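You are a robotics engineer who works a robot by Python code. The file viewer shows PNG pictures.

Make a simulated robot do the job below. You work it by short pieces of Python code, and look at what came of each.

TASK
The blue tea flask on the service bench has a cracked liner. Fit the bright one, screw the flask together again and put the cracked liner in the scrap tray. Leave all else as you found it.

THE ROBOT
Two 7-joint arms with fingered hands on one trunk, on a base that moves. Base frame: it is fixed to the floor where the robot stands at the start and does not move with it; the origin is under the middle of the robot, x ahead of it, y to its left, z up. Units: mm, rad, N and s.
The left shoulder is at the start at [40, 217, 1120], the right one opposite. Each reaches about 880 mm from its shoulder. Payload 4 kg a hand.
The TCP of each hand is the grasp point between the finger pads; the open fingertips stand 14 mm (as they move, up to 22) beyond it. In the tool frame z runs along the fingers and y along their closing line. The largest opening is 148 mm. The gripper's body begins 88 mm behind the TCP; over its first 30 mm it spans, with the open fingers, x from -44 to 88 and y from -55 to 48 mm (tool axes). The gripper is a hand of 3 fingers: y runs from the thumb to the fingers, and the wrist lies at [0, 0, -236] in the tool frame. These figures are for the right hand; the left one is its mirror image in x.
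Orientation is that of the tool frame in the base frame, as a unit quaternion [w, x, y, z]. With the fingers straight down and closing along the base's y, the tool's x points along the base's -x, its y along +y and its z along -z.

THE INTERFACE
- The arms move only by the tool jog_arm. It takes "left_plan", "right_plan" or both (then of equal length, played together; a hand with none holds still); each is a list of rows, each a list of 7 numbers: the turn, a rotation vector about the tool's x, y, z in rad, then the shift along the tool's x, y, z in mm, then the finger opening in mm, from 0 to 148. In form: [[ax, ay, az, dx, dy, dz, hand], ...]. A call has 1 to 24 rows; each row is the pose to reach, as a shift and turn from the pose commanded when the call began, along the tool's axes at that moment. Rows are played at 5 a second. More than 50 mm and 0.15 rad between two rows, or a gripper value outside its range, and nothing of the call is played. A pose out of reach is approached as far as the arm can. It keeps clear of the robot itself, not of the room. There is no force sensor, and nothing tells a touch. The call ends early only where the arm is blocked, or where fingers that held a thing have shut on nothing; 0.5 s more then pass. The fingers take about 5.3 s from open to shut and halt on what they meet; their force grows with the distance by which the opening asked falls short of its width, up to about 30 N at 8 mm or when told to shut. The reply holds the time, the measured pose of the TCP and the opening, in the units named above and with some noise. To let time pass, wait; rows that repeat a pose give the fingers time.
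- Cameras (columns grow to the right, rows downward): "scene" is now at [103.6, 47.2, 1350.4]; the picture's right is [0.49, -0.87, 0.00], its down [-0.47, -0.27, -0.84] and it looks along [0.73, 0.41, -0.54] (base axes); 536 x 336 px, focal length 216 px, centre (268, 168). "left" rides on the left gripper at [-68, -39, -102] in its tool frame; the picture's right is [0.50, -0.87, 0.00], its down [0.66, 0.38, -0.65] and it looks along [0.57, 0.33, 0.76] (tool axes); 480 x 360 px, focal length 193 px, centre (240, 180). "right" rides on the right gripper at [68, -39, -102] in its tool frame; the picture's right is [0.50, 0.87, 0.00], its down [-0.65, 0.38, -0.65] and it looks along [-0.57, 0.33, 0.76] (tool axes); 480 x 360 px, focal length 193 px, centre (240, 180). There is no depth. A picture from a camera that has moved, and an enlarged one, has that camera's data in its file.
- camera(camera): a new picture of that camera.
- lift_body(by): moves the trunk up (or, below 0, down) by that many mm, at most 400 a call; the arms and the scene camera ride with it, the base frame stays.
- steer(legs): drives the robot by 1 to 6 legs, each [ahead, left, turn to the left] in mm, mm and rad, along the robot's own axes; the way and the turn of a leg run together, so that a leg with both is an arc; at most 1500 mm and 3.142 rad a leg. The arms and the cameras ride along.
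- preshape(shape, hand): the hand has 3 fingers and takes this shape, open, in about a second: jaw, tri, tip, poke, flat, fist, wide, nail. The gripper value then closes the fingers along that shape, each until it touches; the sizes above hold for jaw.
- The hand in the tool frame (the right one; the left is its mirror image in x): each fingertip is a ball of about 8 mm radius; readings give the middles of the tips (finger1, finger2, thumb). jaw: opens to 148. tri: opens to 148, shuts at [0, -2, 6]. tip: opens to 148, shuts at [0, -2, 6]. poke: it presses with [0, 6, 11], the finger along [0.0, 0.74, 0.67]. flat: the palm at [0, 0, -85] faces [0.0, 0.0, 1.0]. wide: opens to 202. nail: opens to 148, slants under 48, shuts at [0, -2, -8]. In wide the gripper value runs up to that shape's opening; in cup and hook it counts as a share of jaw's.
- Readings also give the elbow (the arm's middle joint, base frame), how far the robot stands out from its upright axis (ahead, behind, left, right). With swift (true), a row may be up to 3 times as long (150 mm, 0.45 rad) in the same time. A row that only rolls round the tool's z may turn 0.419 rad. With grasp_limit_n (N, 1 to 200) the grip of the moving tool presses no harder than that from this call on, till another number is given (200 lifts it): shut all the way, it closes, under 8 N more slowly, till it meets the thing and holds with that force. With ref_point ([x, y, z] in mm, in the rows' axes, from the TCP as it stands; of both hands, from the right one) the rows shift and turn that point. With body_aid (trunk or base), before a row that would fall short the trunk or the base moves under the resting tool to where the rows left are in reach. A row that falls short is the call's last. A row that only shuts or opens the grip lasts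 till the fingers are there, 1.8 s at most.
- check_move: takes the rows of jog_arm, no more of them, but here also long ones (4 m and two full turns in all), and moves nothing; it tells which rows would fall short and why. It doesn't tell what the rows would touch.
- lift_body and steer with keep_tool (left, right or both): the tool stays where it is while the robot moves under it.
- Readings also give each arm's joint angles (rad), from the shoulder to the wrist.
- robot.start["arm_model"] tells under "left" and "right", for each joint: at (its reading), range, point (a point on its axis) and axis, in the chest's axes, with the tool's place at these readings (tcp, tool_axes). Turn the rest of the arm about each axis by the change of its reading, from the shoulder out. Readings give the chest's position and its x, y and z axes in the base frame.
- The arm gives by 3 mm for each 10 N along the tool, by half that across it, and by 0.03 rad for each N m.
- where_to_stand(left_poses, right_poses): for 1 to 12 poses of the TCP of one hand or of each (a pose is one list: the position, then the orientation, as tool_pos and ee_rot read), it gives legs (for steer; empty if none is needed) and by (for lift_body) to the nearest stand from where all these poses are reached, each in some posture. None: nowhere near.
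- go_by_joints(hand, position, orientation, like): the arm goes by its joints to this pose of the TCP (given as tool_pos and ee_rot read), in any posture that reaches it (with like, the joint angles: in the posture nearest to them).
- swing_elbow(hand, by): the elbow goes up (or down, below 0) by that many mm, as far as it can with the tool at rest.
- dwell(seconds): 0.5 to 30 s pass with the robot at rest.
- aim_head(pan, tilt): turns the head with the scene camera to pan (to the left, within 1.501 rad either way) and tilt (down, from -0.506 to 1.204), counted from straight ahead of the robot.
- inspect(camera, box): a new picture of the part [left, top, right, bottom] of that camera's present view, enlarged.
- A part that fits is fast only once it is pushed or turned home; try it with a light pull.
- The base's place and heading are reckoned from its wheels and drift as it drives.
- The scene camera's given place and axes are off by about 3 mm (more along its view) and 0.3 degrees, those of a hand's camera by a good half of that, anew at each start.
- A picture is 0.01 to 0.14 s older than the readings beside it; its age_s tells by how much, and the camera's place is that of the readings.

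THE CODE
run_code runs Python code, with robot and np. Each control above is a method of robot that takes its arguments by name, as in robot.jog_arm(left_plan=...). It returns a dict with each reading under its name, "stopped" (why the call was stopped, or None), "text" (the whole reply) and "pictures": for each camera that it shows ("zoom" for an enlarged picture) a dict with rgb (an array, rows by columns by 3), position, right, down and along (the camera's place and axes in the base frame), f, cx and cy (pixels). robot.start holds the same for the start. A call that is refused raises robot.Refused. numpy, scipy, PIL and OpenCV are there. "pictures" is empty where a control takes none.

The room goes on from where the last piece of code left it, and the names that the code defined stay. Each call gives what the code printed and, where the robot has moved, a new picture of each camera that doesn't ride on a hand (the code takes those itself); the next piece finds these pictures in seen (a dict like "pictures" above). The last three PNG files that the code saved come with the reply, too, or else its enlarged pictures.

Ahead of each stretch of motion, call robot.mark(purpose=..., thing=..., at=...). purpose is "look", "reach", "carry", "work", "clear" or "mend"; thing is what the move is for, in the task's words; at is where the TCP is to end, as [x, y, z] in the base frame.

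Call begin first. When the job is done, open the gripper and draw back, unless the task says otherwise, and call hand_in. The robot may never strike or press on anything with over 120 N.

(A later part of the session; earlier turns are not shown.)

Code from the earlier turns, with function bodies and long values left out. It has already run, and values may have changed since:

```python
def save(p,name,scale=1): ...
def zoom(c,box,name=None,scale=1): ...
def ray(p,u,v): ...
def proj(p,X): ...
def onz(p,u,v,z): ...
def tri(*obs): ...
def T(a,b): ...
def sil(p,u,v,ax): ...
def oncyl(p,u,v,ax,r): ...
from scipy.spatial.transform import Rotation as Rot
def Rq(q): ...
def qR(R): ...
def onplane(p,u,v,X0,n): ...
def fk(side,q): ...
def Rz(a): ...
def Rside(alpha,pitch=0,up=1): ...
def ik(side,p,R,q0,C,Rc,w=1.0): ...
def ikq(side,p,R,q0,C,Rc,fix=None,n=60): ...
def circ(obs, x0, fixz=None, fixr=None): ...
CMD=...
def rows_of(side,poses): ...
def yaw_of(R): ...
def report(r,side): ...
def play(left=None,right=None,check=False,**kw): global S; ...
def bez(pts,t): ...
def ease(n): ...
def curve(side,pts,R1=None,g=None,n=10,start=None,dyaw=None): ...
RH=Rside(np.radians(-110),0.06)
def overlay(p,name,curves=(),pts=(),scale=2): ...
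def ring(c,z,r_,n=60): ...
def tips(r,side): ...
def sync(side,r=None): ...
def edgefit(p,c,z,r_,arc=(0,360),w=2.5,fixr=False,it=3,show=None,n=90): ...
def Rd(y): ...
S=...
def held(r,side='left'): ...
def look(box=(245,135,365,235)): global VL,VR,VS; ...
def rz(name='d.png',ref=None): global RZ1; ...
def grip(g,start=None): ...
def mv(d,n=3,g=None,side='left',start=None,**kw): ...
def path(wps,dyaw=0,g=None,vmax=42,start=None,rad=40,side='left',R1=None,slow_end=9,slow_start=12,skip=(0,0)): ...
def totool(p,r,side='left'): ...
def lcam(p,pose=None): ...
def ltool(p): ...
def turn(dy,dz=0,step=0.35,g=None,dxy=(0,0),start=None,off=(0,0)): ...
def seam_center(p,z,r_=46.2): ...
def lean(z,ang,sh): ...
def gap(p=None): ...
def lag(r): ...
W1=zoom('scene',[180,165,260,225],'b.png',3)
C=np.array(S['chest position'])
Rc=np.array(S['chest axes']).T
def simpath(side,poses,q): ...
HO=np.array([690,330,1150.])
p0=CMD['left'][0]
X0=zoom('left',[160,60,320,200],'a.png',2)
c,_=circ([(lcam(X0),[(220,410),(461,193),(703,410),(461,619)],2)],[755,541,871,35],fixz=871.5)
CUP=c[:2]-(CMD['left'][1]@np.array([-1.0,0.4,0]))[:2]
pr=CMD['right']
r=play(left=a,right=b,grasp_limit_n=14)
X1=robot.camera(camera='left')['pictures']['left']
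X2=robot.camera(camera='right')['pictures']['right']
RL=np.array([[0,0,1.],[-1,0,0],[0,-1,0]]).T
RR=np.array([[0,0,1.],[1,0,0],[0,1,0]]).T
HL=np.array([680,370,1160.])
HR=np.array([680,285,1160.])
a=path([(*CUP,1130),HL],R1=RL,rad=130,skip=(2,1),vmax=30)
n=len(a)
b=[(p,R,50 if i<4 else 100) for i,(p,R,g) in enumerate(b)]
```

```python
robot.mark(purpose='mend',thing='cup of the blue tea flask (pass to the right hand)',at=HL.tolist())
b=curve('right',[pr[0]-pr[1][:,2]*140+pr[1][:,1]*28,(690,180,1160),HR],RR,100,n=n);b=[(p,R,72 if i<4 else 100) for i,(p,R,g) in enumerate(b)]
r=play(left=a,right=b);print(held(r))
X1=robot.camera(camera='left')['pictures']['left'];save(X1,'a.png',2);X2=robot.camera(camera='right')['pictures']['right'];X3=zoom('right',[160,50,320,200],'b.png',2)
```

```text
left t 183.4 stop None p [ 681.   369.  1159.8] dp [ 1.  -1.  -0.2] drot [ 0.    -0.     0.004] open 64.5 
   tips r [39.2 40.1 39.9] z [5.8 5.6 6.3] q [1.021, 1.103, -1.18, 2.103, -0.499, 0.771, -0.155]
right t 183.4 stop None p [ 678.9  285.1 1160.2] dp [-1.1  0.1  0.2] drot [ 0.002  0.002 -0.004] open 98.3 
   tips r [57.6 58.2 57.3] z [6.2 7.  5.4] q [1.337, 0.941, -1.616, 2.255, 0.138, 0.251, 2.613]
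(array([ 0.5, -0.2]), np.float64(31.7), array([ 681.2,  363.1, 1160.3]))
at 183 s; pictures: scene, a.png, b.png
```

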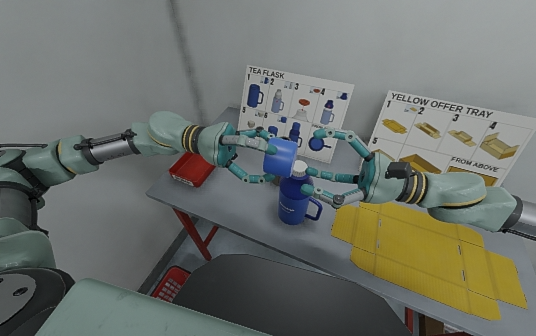

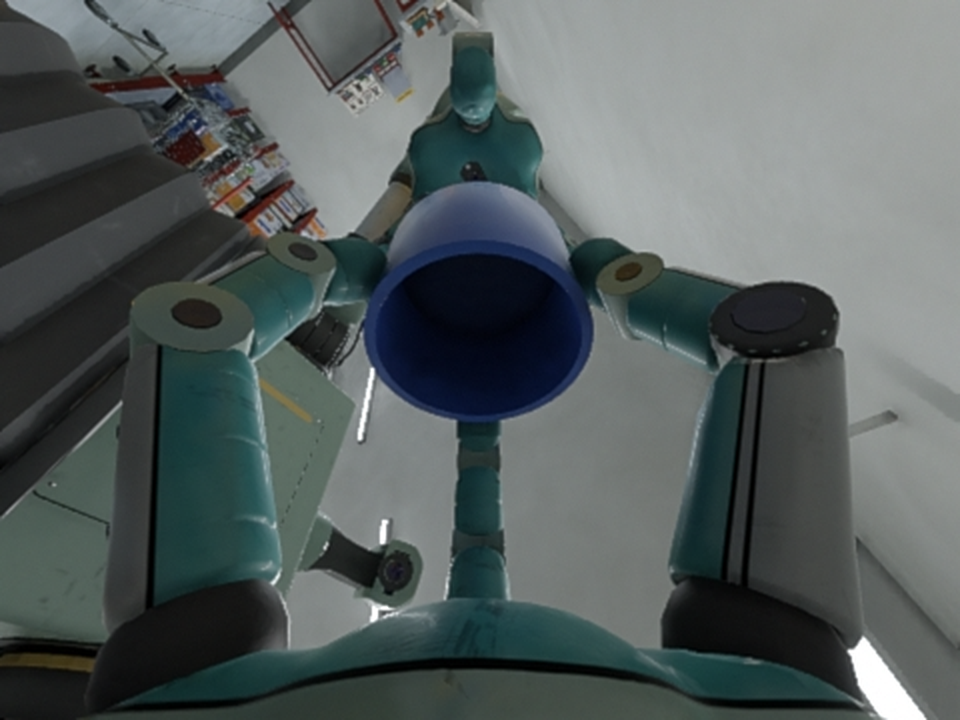

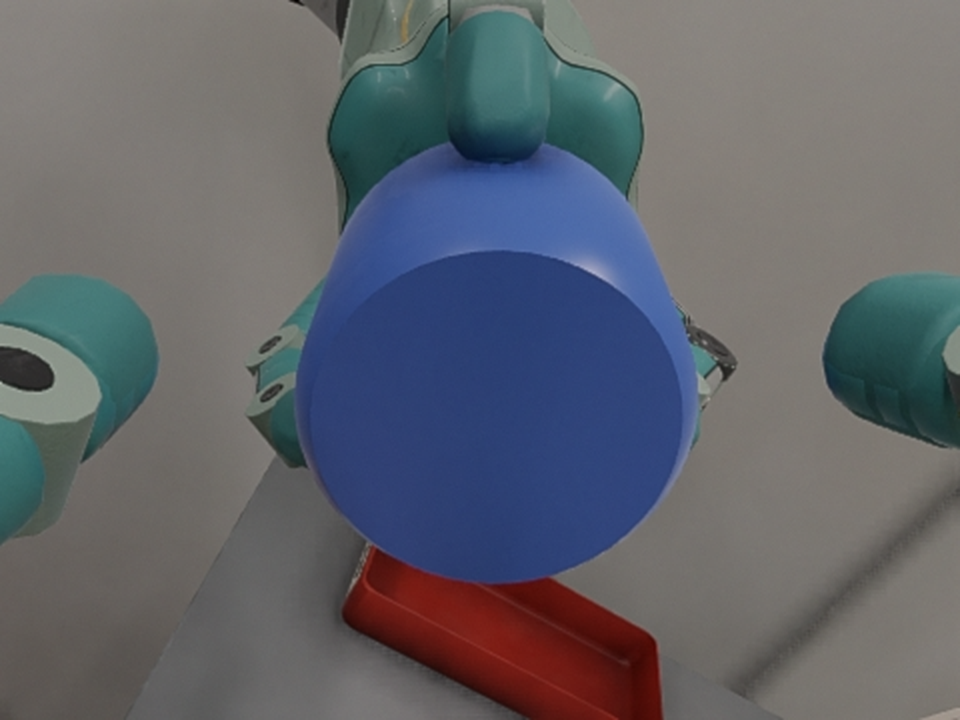

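```python
RM=dict(position=np.array([67.7,-39.05,-102.3]),right=np.array([0.5,0.866,0]),down=np.array([-0.655,0.378,-0.654]),along=np.array([-0.5664,0.327,0.7565]))
def rcam(p,pose=None):
    p0,R0=(pose or CMD['right'])[:2];q=dict(p);q['position']=p0+R0@RM['position']
    for k in ('right','down','along'): q[k]=R0@RM[k]
    return q
def rtool(p): return rcam(p,(np.zeros(3),np.eye(3)))
print(circ([(rtool(X3),[(310,410),(497,250),(683,410),(497,583)],2)],[0,0,40,31.6],fixr=31.6))
robot.mark(purpose='mend',thing='cup of the blue tea flask (pass to the right hand)',at=[681.3,339,1160])
b=path([(681.3,339,1160.3)],side='right',g=86,vmax=16,slow_end=6);b+=[(b[-1][0],b[-1][1],58)]
r=play(right=b,grasp_limit_n=14);print(held(r,'right'),held(r))
X4=zoom('right',[160,70,320,230],'a.png',2);X5=zoom('scene',[210,110,350,205],'b.png',2)
C=np.array(S['chest position']);Rc=np.array(S['chest axes']).T
for yw in (-1.57,-0.8):
    b=path([(700,325,1170),(765.5,319.5,1150),(765.5,319.5,1110)],side='right',R1=Rd(yw),rad=30,skip=(0,1));print(yw,len(b))
    for q,e,pts in simpath('right',b,np.array(S['right_joint angles']))[::2]: print(q,round(e,1),pts[3].round(),pts[5].round())
```

```text
(array([ 0.2,  3.1, 38.3, 31.6]), 0.07)
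right t 185.8 stop None p [ 681.2  340.2 1159.8] dp [-0.1  1.2 -0.5] drot [ 0.004  0.002 -0.006] open 65.7 
   tips r [40.1 41.4 39.9] z [4.8 6.1 4.8] q [1.307, 0.778, -1.573, 2.234, 0.206, 0.086, 2.627]
(array([-0.8,  0.6]), np.float64(32.5), array([ 681.8,  345.4, 1159.1])) (array([0.2, 0. ]), np.float64(31.9), array([ 681.5,  362.9, 1161.6]))
-1.57 13
[ 1.446  0.773 -1.683  2.222  0.229  0.08   2.674] 0.0 [ 637. -171. 1212.] [ 684.  102. 1178.]
[ 1.948  0.675 -2.081  2.199  0.313  0.108  2.83 ] 0.0 [ 642. -145. 1348.] [ 697.  109. 1247.]
[ 2.301  0.434 -2.399  2.07   0.311  0.308  2.942] 0.1 [ 621.  -74. 1461.] [ 722.  135. 1304.]
[ 2.463  0.132 -2.566  1.883  0.25   0.56   3.002] 28.5 [ 597.   29. 1519.] [ 745.  191. 1347.]
[ 2.545 -0.143 -2.566  1.76   0.174  0.758  3.002] 120.6 [ 567.  127. 1534.] [ 729.  282. 1367.]
[ 2.601 -0.393 -2.566  1.658  0.074  0.963  3.002] 186.3 [ 533.  213. 1522.] [ 700.  363. 1356.]
[ 2.603 -0.401 -2.566  1.623  0.026  1.003  3.002] 193.1 [ 531.  215. 1522.] [ 702.  369. 1363.]
-0.8 14
[ 1.447  0.769 -1.689  2.2    0.201  0.132  2.648] 0.0 [ 638. -170. 1212.] [ 689.  102. 1176.]
[ 1.895  0.673 -2.054  2.113  0.134  0.302  2.737] 0.1 [ 647. -144. 1334.] [ 719.  108. 1238.]
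[ 2.169  0.495 -2.285  1.961  0.004  0.532  2.791] 0.1 [ 639.  -91. 1422.] [ 752.  130. 1292.]
[ 2.292  0.29  -2.416  1.774 -0.147  0.754  2.799] 0.0 [ 633.  -23. 1469.] [ 782.  168. 1331.]
[ 2.353  0.09  -2.507  1.643 -0.282  0.897  2.798] 0.0 [ 624.   47. 1491.] [ 793.  218. 1349.]
[ 2.4   -0.101 -2.566  1.578 -0.416  0.981  2.827] 0.2 [ 608.  114. 1501.] [ 781.  276. 1353.]
[ 2.416 -0.221 -2.566  1.542 -0.574  1.05   2.892] 0.2 [ 596.  156. 1499.] [ 765.  320. 1348.]
at 186 s; pictures: scene, a.png, b.png
```

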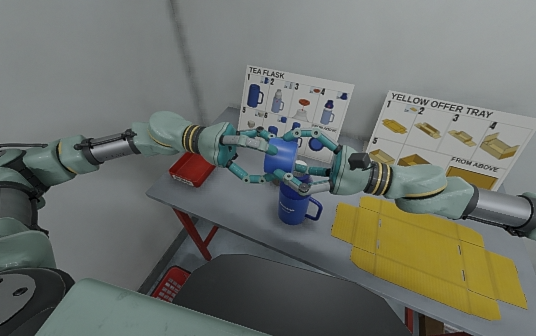

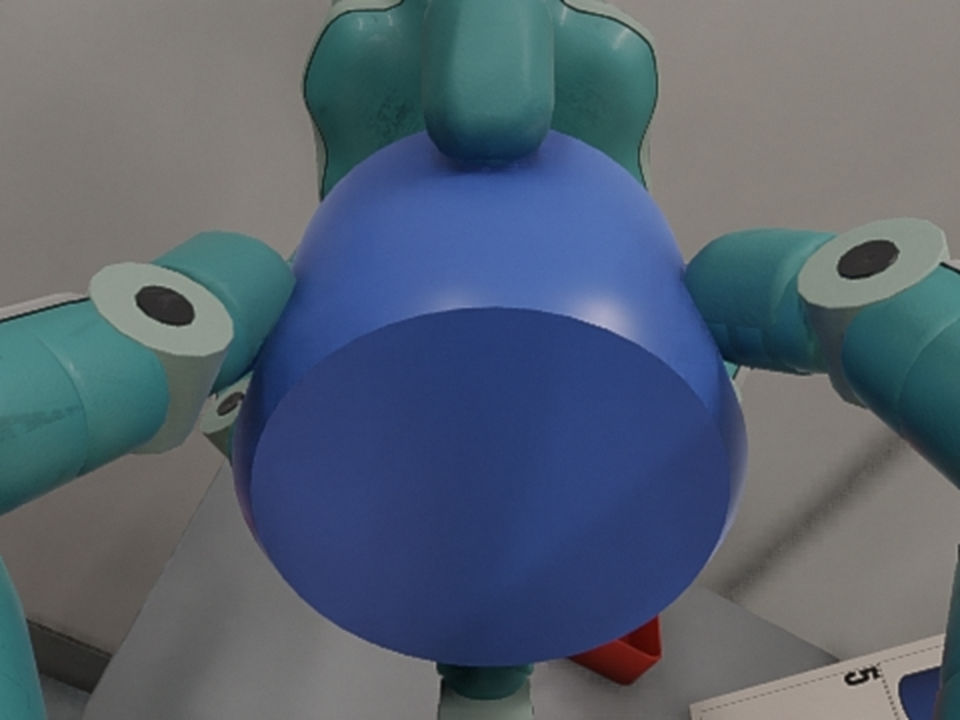

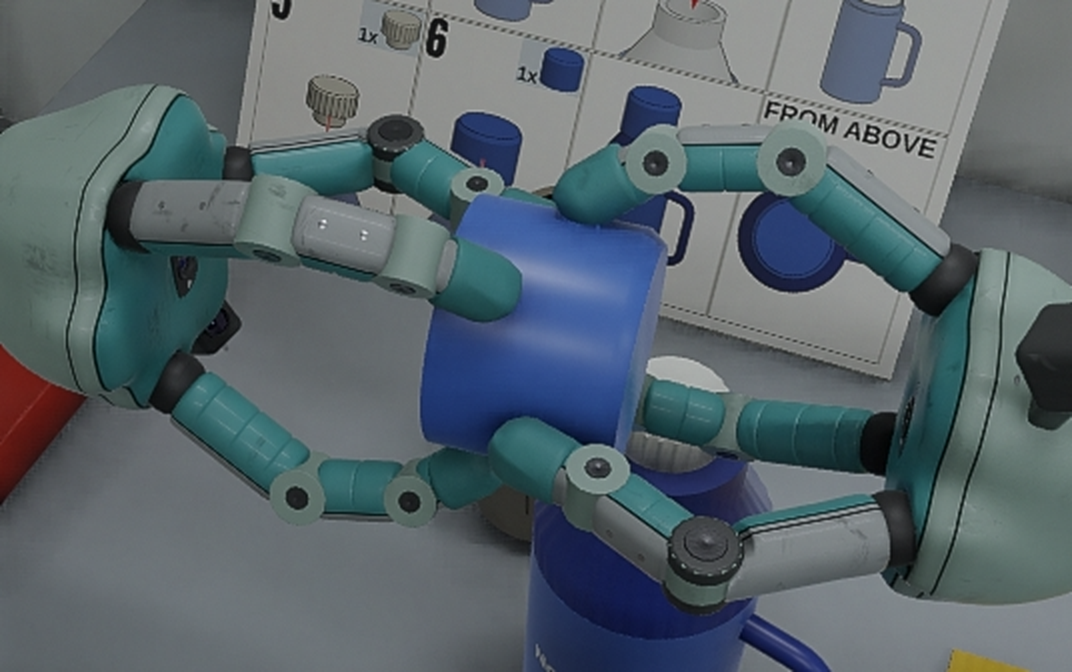

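```python
r=play(left=grip(96));print(held(r,'right'))
for yw in (-1.57,-1.0,-0.5,0):
    q0=np.array(S['right_joint angles']);q1,e,pts=ikq('right',(765.5,319.5,1150),Rd(yw),[1.8,0.33,-1.65,1.65,-1.95,1.85,0.9-yw],C,Rc);print(yw,q1,e)
    if yw in (-1.57,-0.5):
        for t_ in np.linspace(0,1,7):
            a_,b_,pts=fk('right',q0+(q1-q0)*t_);print('   ',(Rc@a_+C).round(),(Rc@b_)[:,2])
    b=path([(700,320,1170),(765.5,319.5,1150),(765.5,319.5,1115)],side='right',R1=Rd(yw),rad=30,skip=(0,1));play(right=b,check=True)
X4=zoom('right',[160,70,320,230],'a.png',2)
```

```text
left t 187.2 stop None p [ 681.7  369.4 1161.4] dp [ 1.7 -0.6  1.4] drot [ 0.002 -0.     0.002] open 94.3 
   tips r [55.5 55.3 56.2] z [6.1 6.  6.7] q [1.023, 1.103, -1.18, 2.105, -0.499, 0.77, -0.152]
(array([-0.8,  0.6]), np.float64(32.5), array([ 681.7,  345.1, 1159.1]))
-1.57 [ 1.53   0.04  -1.048  1.51  -2.862  2.862  3.002] 113.94180099345213
    [ 677.  338. 1162.] [0.001 1.    0.005]
    [ 618.  356. 1204.] [-0.383  0.922  0.05 ]
    [ 585.  352. 1175.] [-0.63   0.744 -0.224]
    [ 610.  338. 1126.] [-0.597  0.53  -0.602]
    [ 672.  323. 1103.] [-0.378  0.315 -0.871]
    [ 726.  314. 1118.] [-0.167  0.128 -0.978]
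    [ 747.  324. 1152.] [-0.075  0.033 -0.997]
right hand would fall short: row 7, 8, 9, 10, 11, 12, 13 (row 7: joint 3, 7 at its end (1 is at the shoulder); short by 7.0 mm and 0.07 rad; another posture of the arm reaches the last pose; with body_aid the robot looks for a place from which the rows are in reach)
right fingertips at the last pose, as now bent (base frame): [[785.0, 355.0, 1110.0], [785.0, 284.0, 1109.0], [725.0, 320.0, 1110.0]]
-1.0 [ 1.614  0.073 -1.182  1.498 -2.604  2.581  3.002] 0.19565073198655067
right hand would fall short: row 12, 13, 14 (row 12: joint 3, 7 at its end (1 is at the shoulder); short by 6.0 mm and 0.122 rad; another posture of the arm reaches the last pose; with body_aid the robot looks for a place from which the rows are in reach)
right fingertips at the last pose, as now bent (base frame): [[763.0, 360.0, 1110.0], [802.0, 301.0, 1109.0], [732.0, 298.0, 1110.0]]
-0.5 [ 1.813  0.121 -1.482  1.498 -2.06   2.109  2.796] 0.0008068171176234015
    [ 677.  338. 1162.] [0.001 1.    0.005]
    [ 644.  361. 1195.] [-0.276  0.961  0.029]
    [ 617.  370. 1187.] [-0.505  0.85  -0.151]
    [ 619.  366. 1154.] [-0.579  0.679 -0.451]
    [ 656.  353. 1125.] [-0.473  0.466 -0.748]
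    [ 712.  336. 1122.] [-0.247  0.23  -0.941]
    [ 765.  320. 1150.] [ 0.  0. -1.]
every row is in reach
right fingertips at the last pose, as now bent (base frame): [[744.0, 354.0, 1110.0], [806.0, 320.0, 1109.0], [746.0, 285.0, 1110.0]]
0 [ 1.813  0.121 -1.482  1.498 -2.06   2.109  2.296] 0.0008088192416704747
every row is in reach
right fingertips at the last pose, as now bent (base frame): [[730.0, 340.0, 1110.0], [801.0, 340.0, 1109.0], [765.0, 280.0, 1110.0]]
at 187 s; pictures: scene, a.png
```

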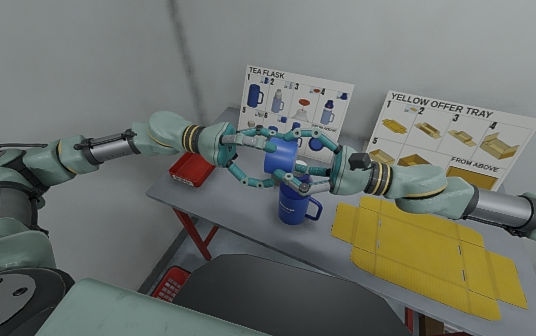

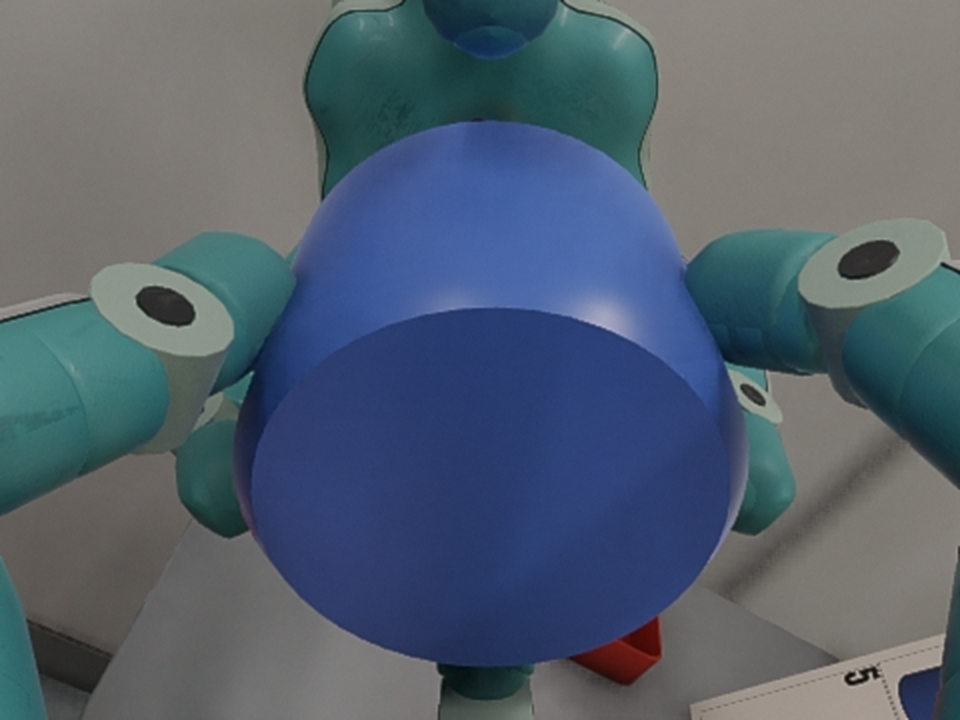

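```python
t=rtool(X4);print('top',circ([(t,[(251,485),(495,307),(732,485),(492,667)],2)],[0,0,-15,31.6],fixr=31.6),'rim',circ([(t,[(322,205),(390,143),(490,121),(590,145),(658,205)],2)],[0,0,36,35],fixz=36,fixr=35))
F=np.array([765.3,319.5])
robot.mark(purpose='mend',thing='cup of the blue tea flask (set on the neck)',at=[765.3,319.5,1058])
a=path([(680,470,1160),(735,560,1135)],R1=Rd(3.0),rad=60,skip=(3,0),g=100)
b=path([(700,320,1175),(*F,1160),(*F,1125)],side='right',R1=Rd(-0.15),rad=30,skip=(0,1));b=[tuple(CMD['right'])]*5+b
a=a+[a[-1]]*(len(b)-len(a));print(len(a),len(b),a[4][0])
r=play(left=a,right=b);print(held(r,'right'),r['right_elbow'])
X6=zoom('right',[160,40,320,230],'a.png',3);X7=robot.camera(camera='left')['pictures']['left'];save(X7,'b.png',2)
```

```text
top (array([  0.6,   1.4, -16.6,  31.6]), 0.05) rim (array([ 0.4,  1.6, 36. , 35. ]), 0.21)
21 21 [ 680.018  411.327 1159.992]
left t 192.5 stop None p [ 735.9  560.  1136. ] dp [0.9 0.  1. ] drot [ 0.     0.002 -0.005] open 98.4 
   tips r [58.3 57.3 58.3] z [5.9 5.4 5.7] q [1.997, 0.908, -1.756, 1.904, -1.939, 2.0, 1.703]
right t 192.5 stop None p [ 765.9  320.7 1125.3] dp [0.6 1.2 0.3] drot [-0.004 -0.002 -0.004] open 65.6 
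   tips r [40.1 41.4 39.9] z [4.8 6.1 4.8] q [2.323, -0.056, -2.309, 1.555, -0.984, 1.216, 2.47]
(array([-0.8,  0.6]), np.float64(32.5), array([ 766.7,  321.1, 1120.1])) [625.6, 108.3, 1483.8]
at 193 s; pictures: scene, a.png, b.png
```

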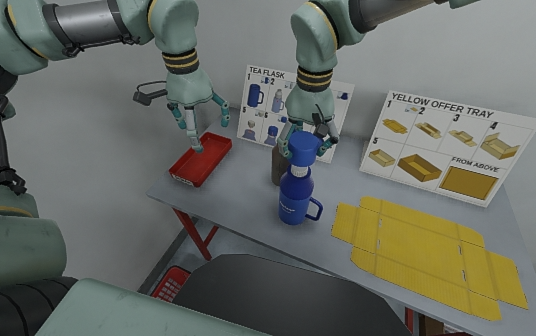

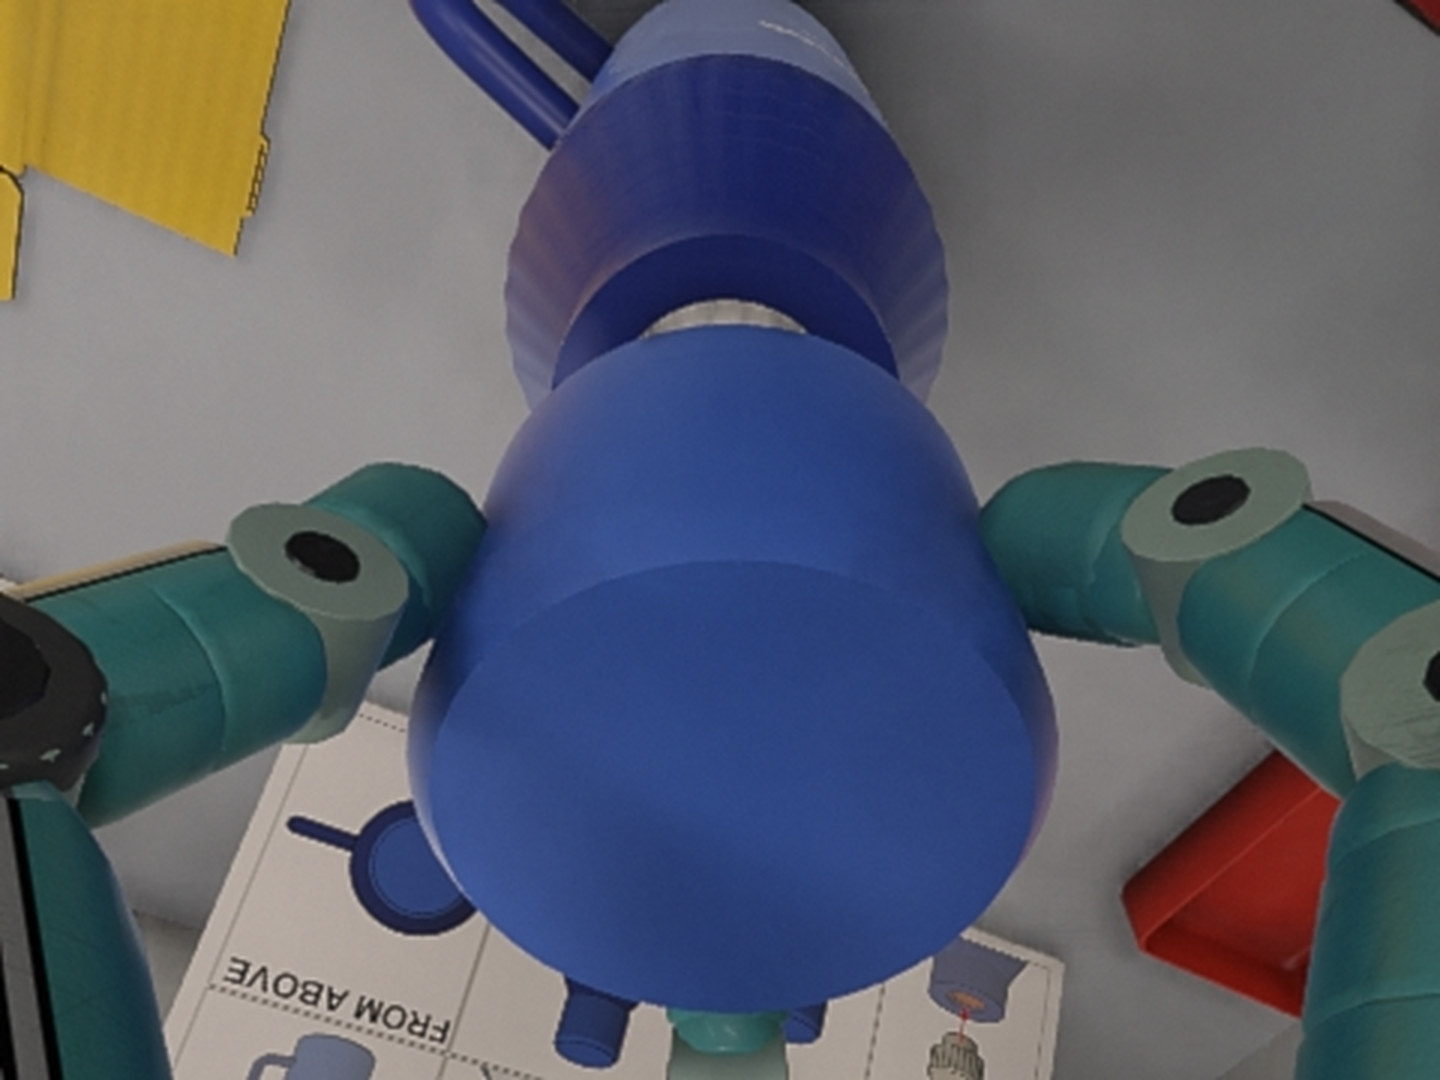

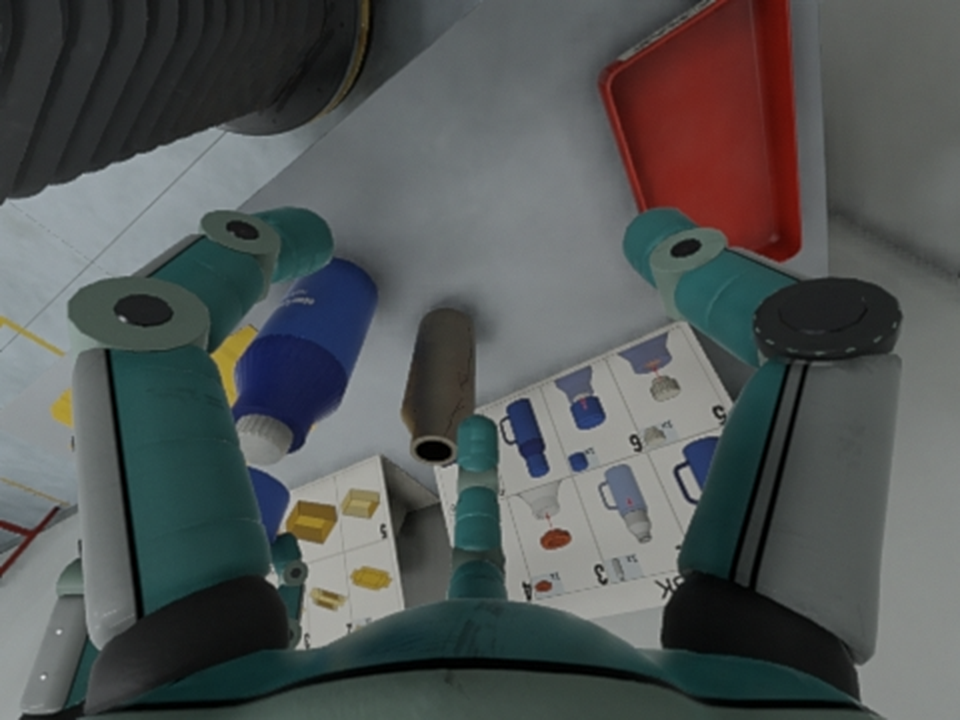

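```python
e=rcam(X6)
n_=circ([(e,[(553,375),(590,298),(650,250),(725,234),(800,251),(860,297),(897,370)],3)],[765,319,1036.5,30.7],fixz=1036.5);print('neck',n_)
print('seam',circ([(e,[(580,112),(650,68),(725,53),(800,68),(870,113)],3)],[765,319,970,46.7],fixz=969.5,fixr=46.7))
c_=circ([(e,[(500,460),(560,380),(640,338),(732,323),(820,337),(900,380),(962,460)],3)],[765,319,1090,35],fixz=1090,fixr=35);print('cup',c_)
d=n_[0][:2]-c_[0][:2];print(d)
assert np.linalg.norm(d)<5
p0=CMD['right'][0]
r=play(right=path([(p0[0]+d[0],p0[1]+d[1],1105),(p0[0]+d[0],p0[1]+d[1],1077)],side='right',vmax=16,slow_end=5,rad=10))
X8=zoom('right',[160,40,320,190],'a.png',3);X9=zoom('scene',[268,140,328,200],'b.png',3);X10=zoom('left',[105,165,185,260],'c.png',2)
```

```text
neck (array([ 764.4,  320.2, 1036.5,   31. ]), 0.14)
seam (array([763.9, 320. , 969.5,  46.7]), 0.2)
cup (array([ 764.8,  320.8, 1090. ,   35. ]), 0.23)
[-0.4 -0.6]
right t 193.9 stop None p [ 765.1  318.6 1078.3] dp [ 0.2 -0.3  1.3] drot [-0.006 -0.002 -0.004] open 65.6 
   tips r [40.1 41.4 39.9] z [4.8 6.1 4.8] q [2.257, -0.072, -2.347, 1.607, -1.011, 1.089, 2.562]
at 194 s; pictures: scene, a.png, b.png, c.png
```

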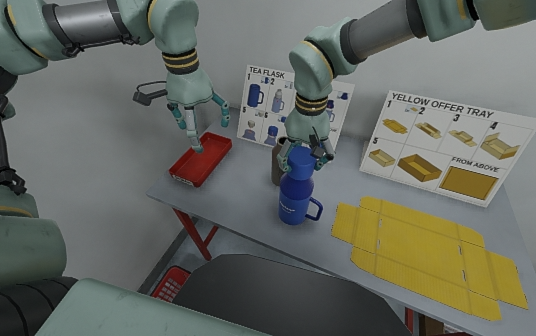

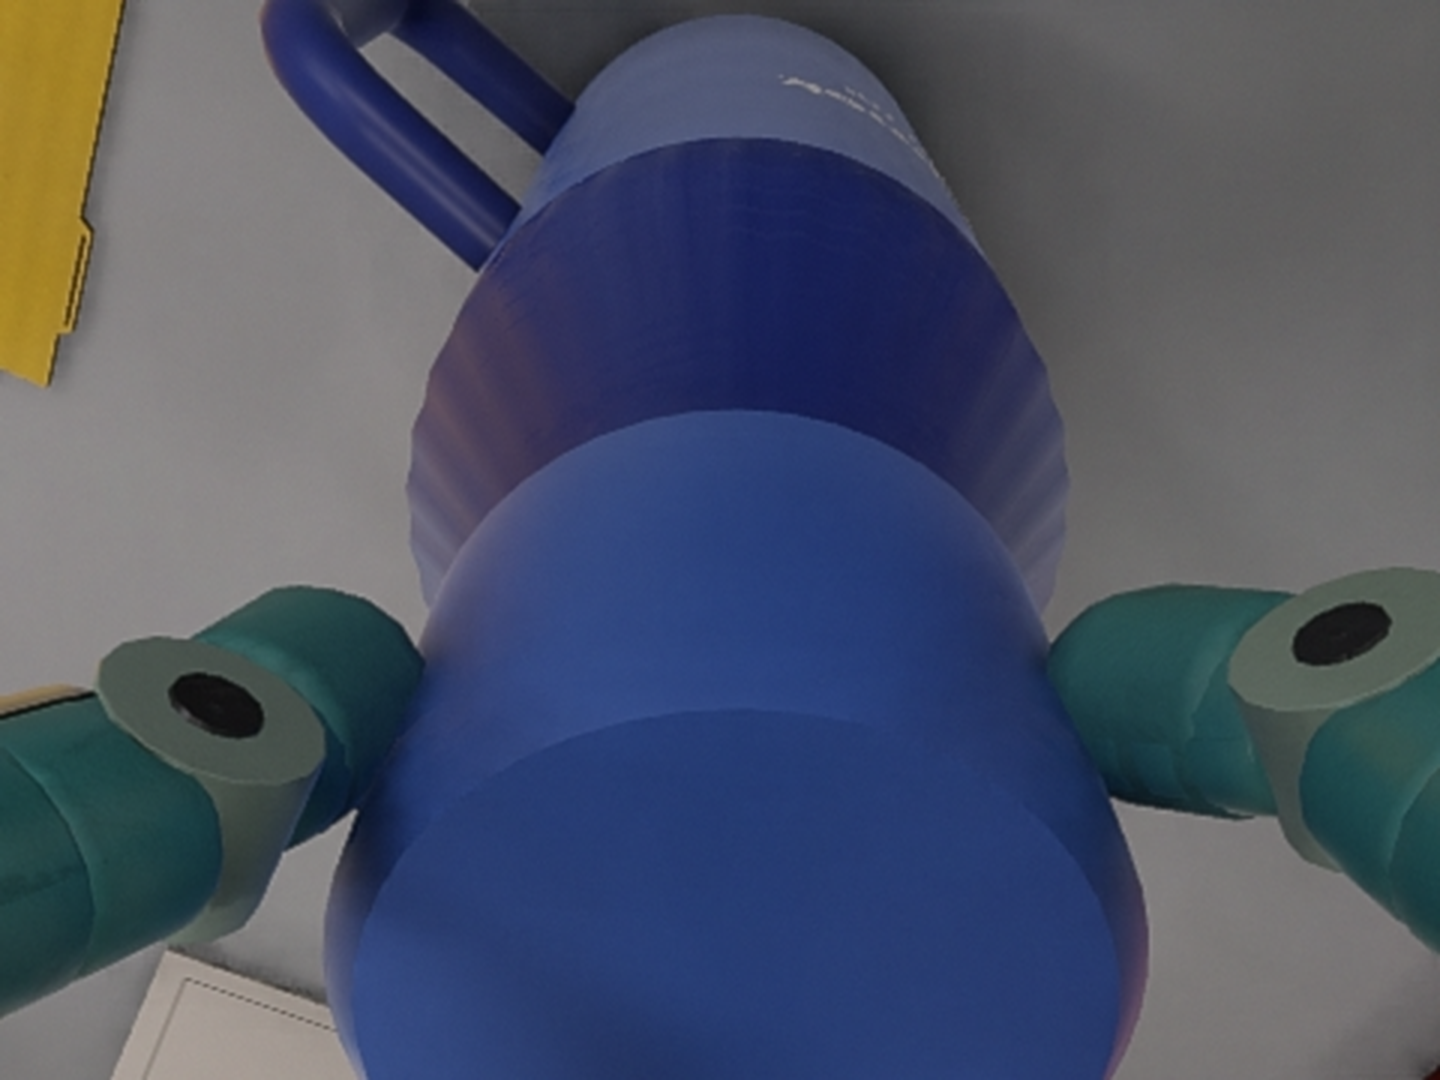

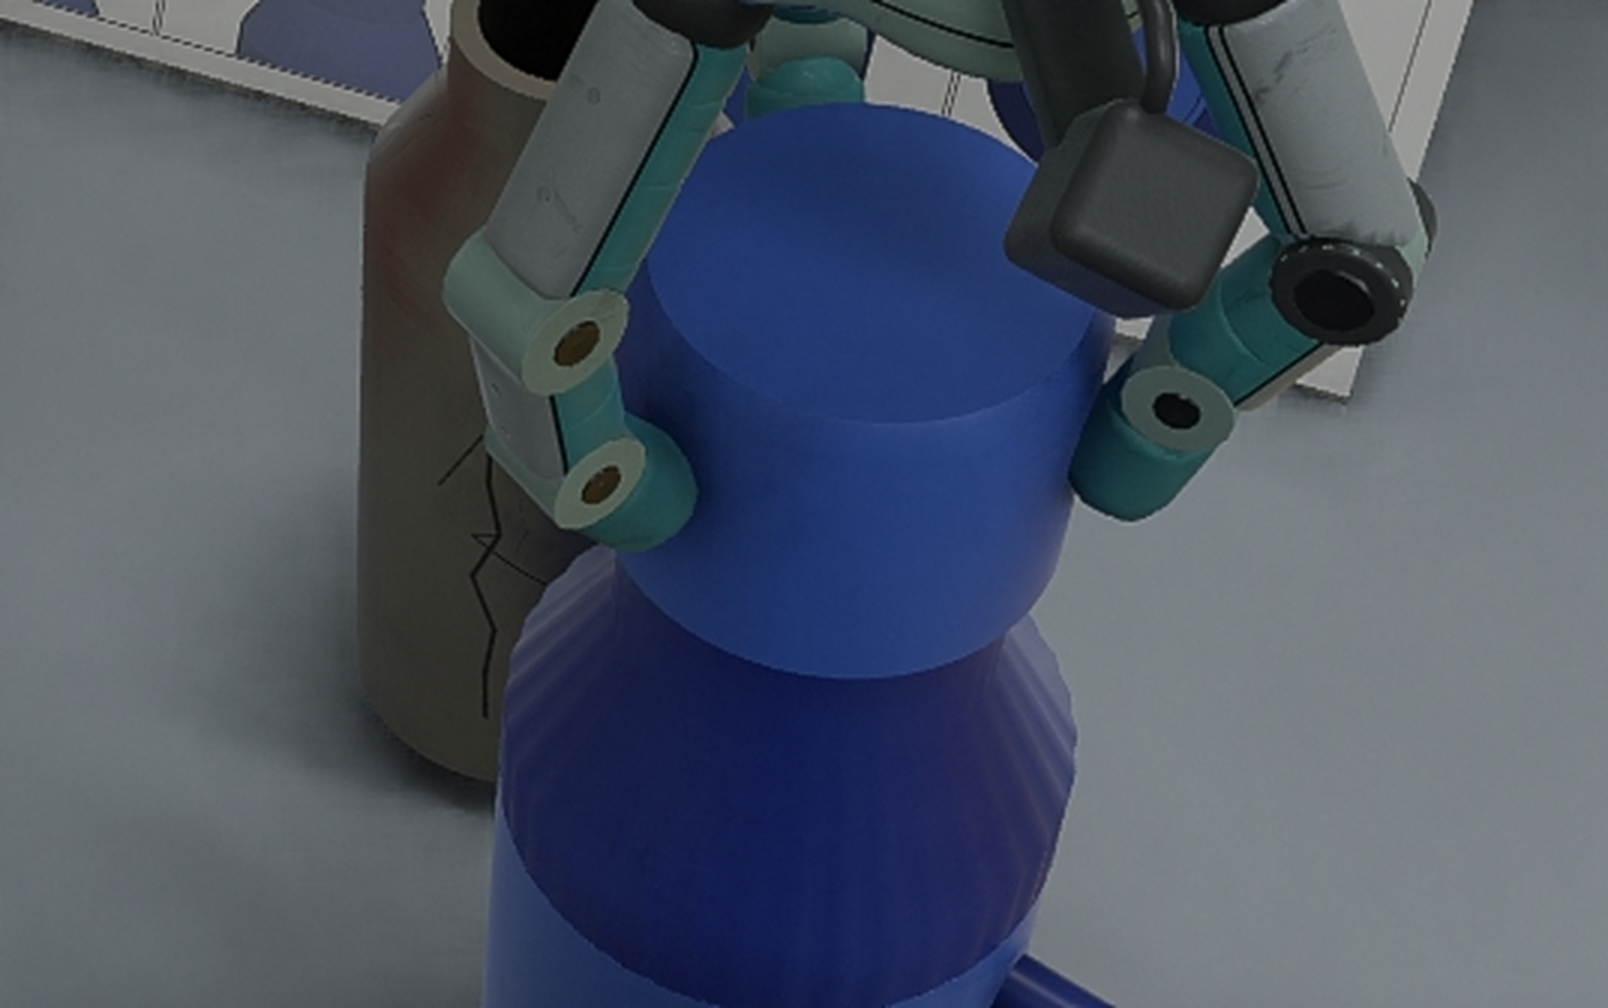

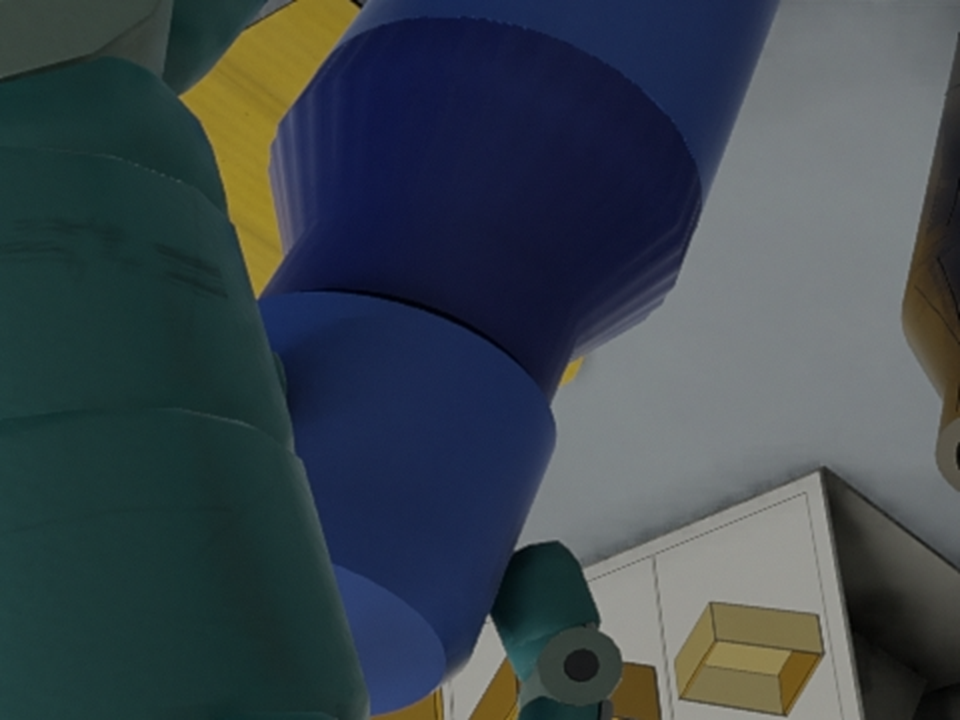

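```python
e=rcam(X8)
print('R seam',circ([(e,[(530,215),(620,160),(740,137),(860,160),(950,220)],3)],[765,319,970,46.7],fixz=969.5,fixr=46.7))
print('R cup',circ([(e,[(445,580),(520,482),(620,428),(738,409),(850,428),(950,480),(1030,580)],3)],[765,319,1090,35],fixz=1042,fixr=35))
print('S cup top',circ([(X9,[(649,260),(720,133),(860,102),(1030,158),(1080,335),(900,422),(740,378)],3)],[765,319,1094,31.6],fixz=1094))
print('S cup rim',circ([(X9,[(625,560),(720,648),(850,678),(960,657),(1040,595)],3)],[765,319,1094,31.6],fixz=1042.5,fixr=35))
print('S seam',circ([(X9,[(505,840),(570,930),(680,995),(950,988),(1025,930)],3)],[765,319,1094,31.6],fixz=969.5,fixr=46.7))
e=lcam(X10)
for uv in [(554,440),(480,625),(560,378),(704,195),(775,5)]: print(sil(e,uv[0]/2,uv[1]/2,F))
e=rcam(X8);print('handle',onz(e,500/3,238/3,950),onz(e,295/3,25/3,940),onz(e,562/3,130/3,856))
```

```text
R seam (array([764.7, 321.4, 969.5,  46.7]), 0.12)
R cup (array([ 764.3,  320.5, 1042. ,   35. ]), 0.21)
S cup top (array([ 764.8,  318.8, 1094. ,   31.3]), 0.24)
S cup rim (array([ 765. ,  318.6, 1042.5,   35. ]), 0.43)
S seam (array([764.7, 319.3, 969.5,  46.7]), 0.77)
(33.1, 1038.8)
(33.3, 1082.8)
(29.3, 1022.8)
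(44.9, 957.6)
(45.1, 873.9)
handle [748.718 277.737 950.   ] [735.704 242.994 940.   ] [748.811 278.878 856.   ]
at 194 s; pictures: none, as the robot has not moved
```

```python
p0=CMD['right'][0]
r=play(right=path([p0+[0.2,0.8,-4],p0+[0.2,0.8,-21]],side='right',vmax=7,slow_end=3,rad=2));print(held(r,'right'))
X9=zoom('scene',[268,145,328,205],'b.png',3);X10=zoom('left',[105,165,185,260],'c.png',2)
```

```text
right t 195.1 stop None p [ 763.2  320.8 1056.5] dp [-1.9  1.1  0.5] drot [-0.006 -0.002 -0.004] open 65.6 
   tips r [40.1 41.4 39.9] z [4.8 6.1 4.8] q [2.222, -0.087, -2.365, 1.614, -1.023, 1.04, 2.599]
(array([-0.8,  0.6]), np.float64(32.5), array([ 764. ,  321.2, 1051.3]))
at 195 s; pictures: scene, b.png, c.png
```

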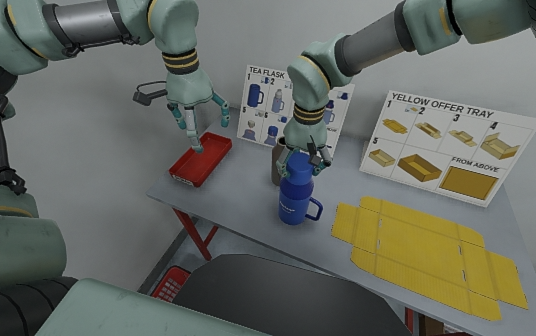

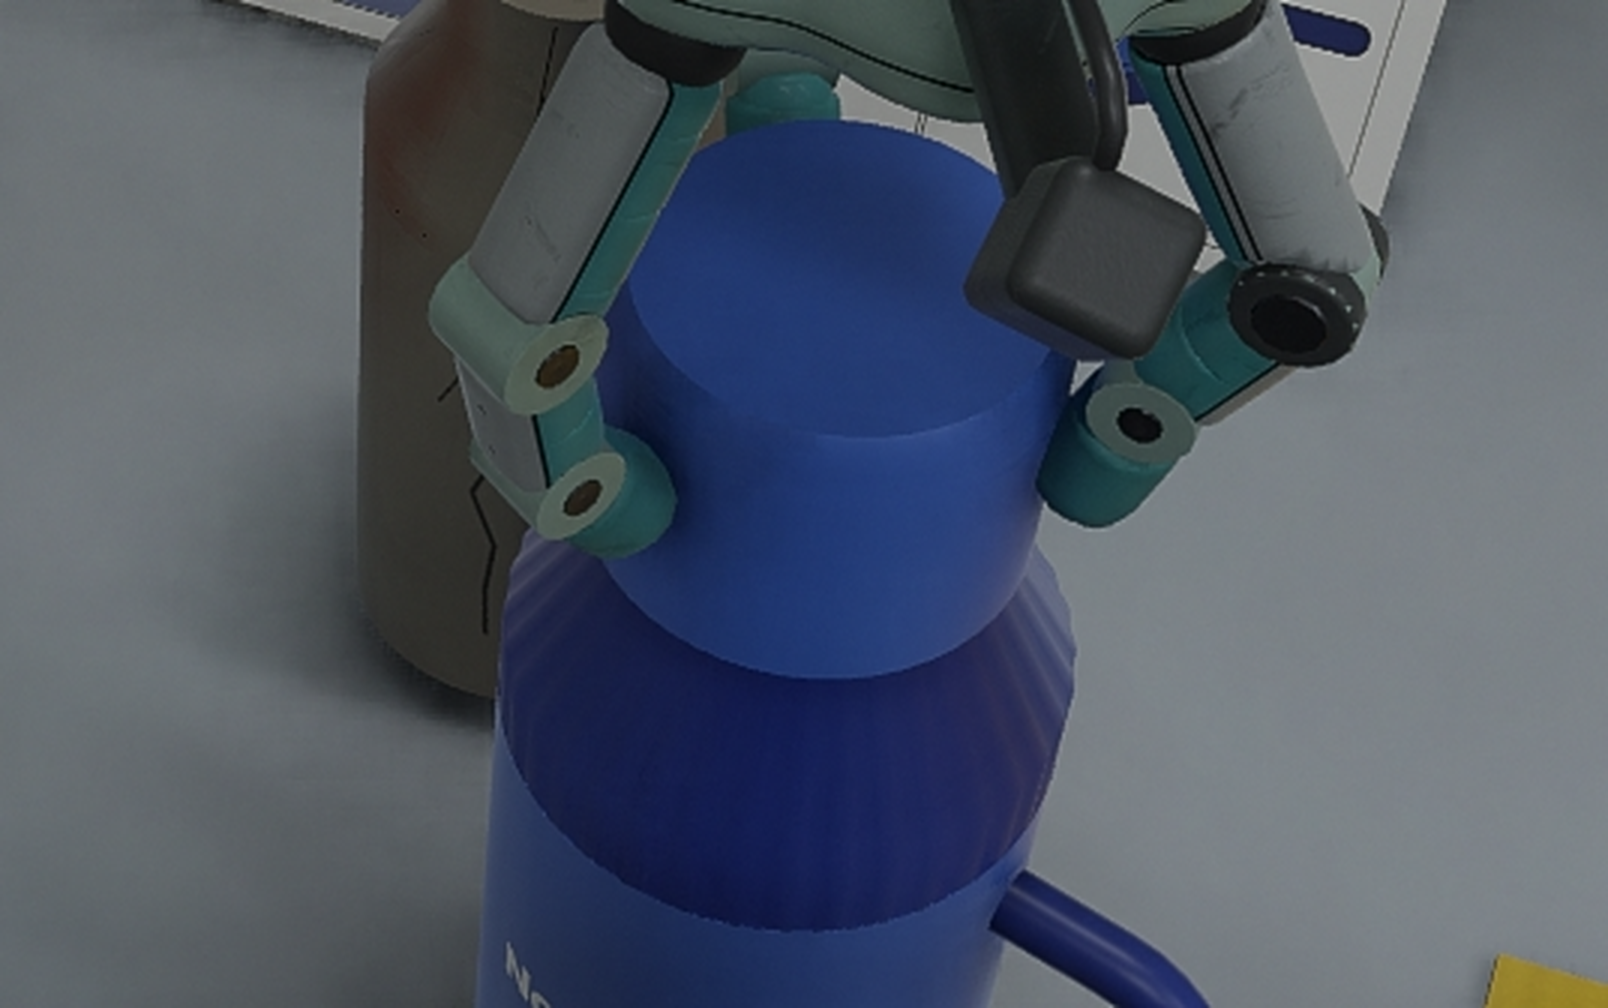

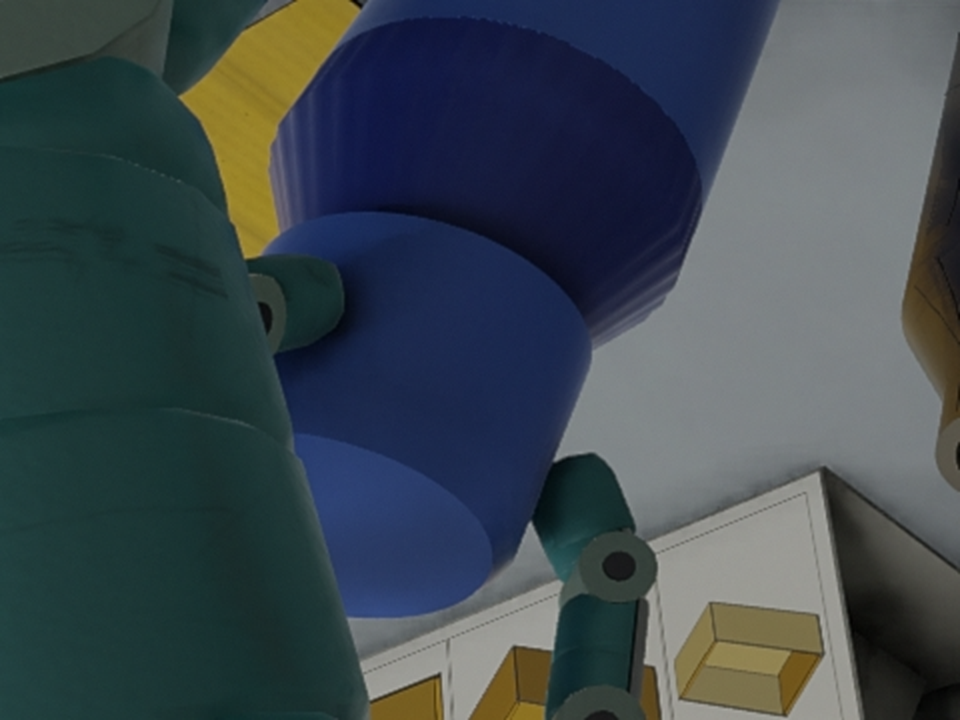

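```python
pr=CMD['right']
robot.mark(purpose='clear',thing='cup of the blue tea flask',at=[765,319.5,1120])
r=play(right=[(pr[0],pr[1],104)])
PG=np.array([744.8,253.8,915.]);pre=PG-RH[:,2]*75
robot.mark(purpose='mend',thing='blue tea flask (take the handle again)',at=PG.tolist())
b=path([(pr[0][0],pr[0][1],1135),(715,165,1120),(712,160,925),pre],side='right',R1=RH,rad=[25,70,25],skip=(3,1),slow_start=8,slow_end=6);b=[(p,R,104 if i<5 else 56) for i,(p,R,g) in enumerate(b)];print(len(b))
c=play(right=b,check=True)
if 'every row is in reach' in c['text']:
    r=play(right=b);print(r['right_elbow'])
Y0=robot.camera(camera='right')['pictures']['right'];Y1=zoom('right',[160,0,360,180]);overlay(rcam(Y1),'a.png',[np.array([[734.4,240.6,z] for z in range(868,936,3)]),ring(F,969.5,46.7)],scale=3)
Y2=zoom('scene',[268,145,328,205],'b.png',3)
```

```text
right t 196.7 stop None p [ 763.7  321.  1056.8] dp [-1.4  1.3  0.8] drot [-0.004 -0.002 -0.004] open 100.6 
   tips r [59.6 60.6 60.3] z [6.7 5.7 6.7] q [2.22, -0.087, -2.367, 1.613, -1.023, 1.038, 2.599]
20
every row is in reach
right fingertips at the last pose, as now bent (base frame): [[751.0, 182.0, 971.0], [749.0, 176.0, 867.0], [665.0, 210.0, 919.0]]
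right t 202.1 stop None p [719.4 182.8 918.2] dp [ 0.2 -0.6 -1.3] drot [-0.004  0.001 -0.002] open 54.8 
   tips r [35.7 35.7 35.9] z [5.8 5.7 6.3] q [0.627, 1.005, -1.422, 1.866, 0.276, 0.496, 1.85]
[493.7, -233.8, 1073.5]
at 202 s; pictures: scene, a.png, b.png
```

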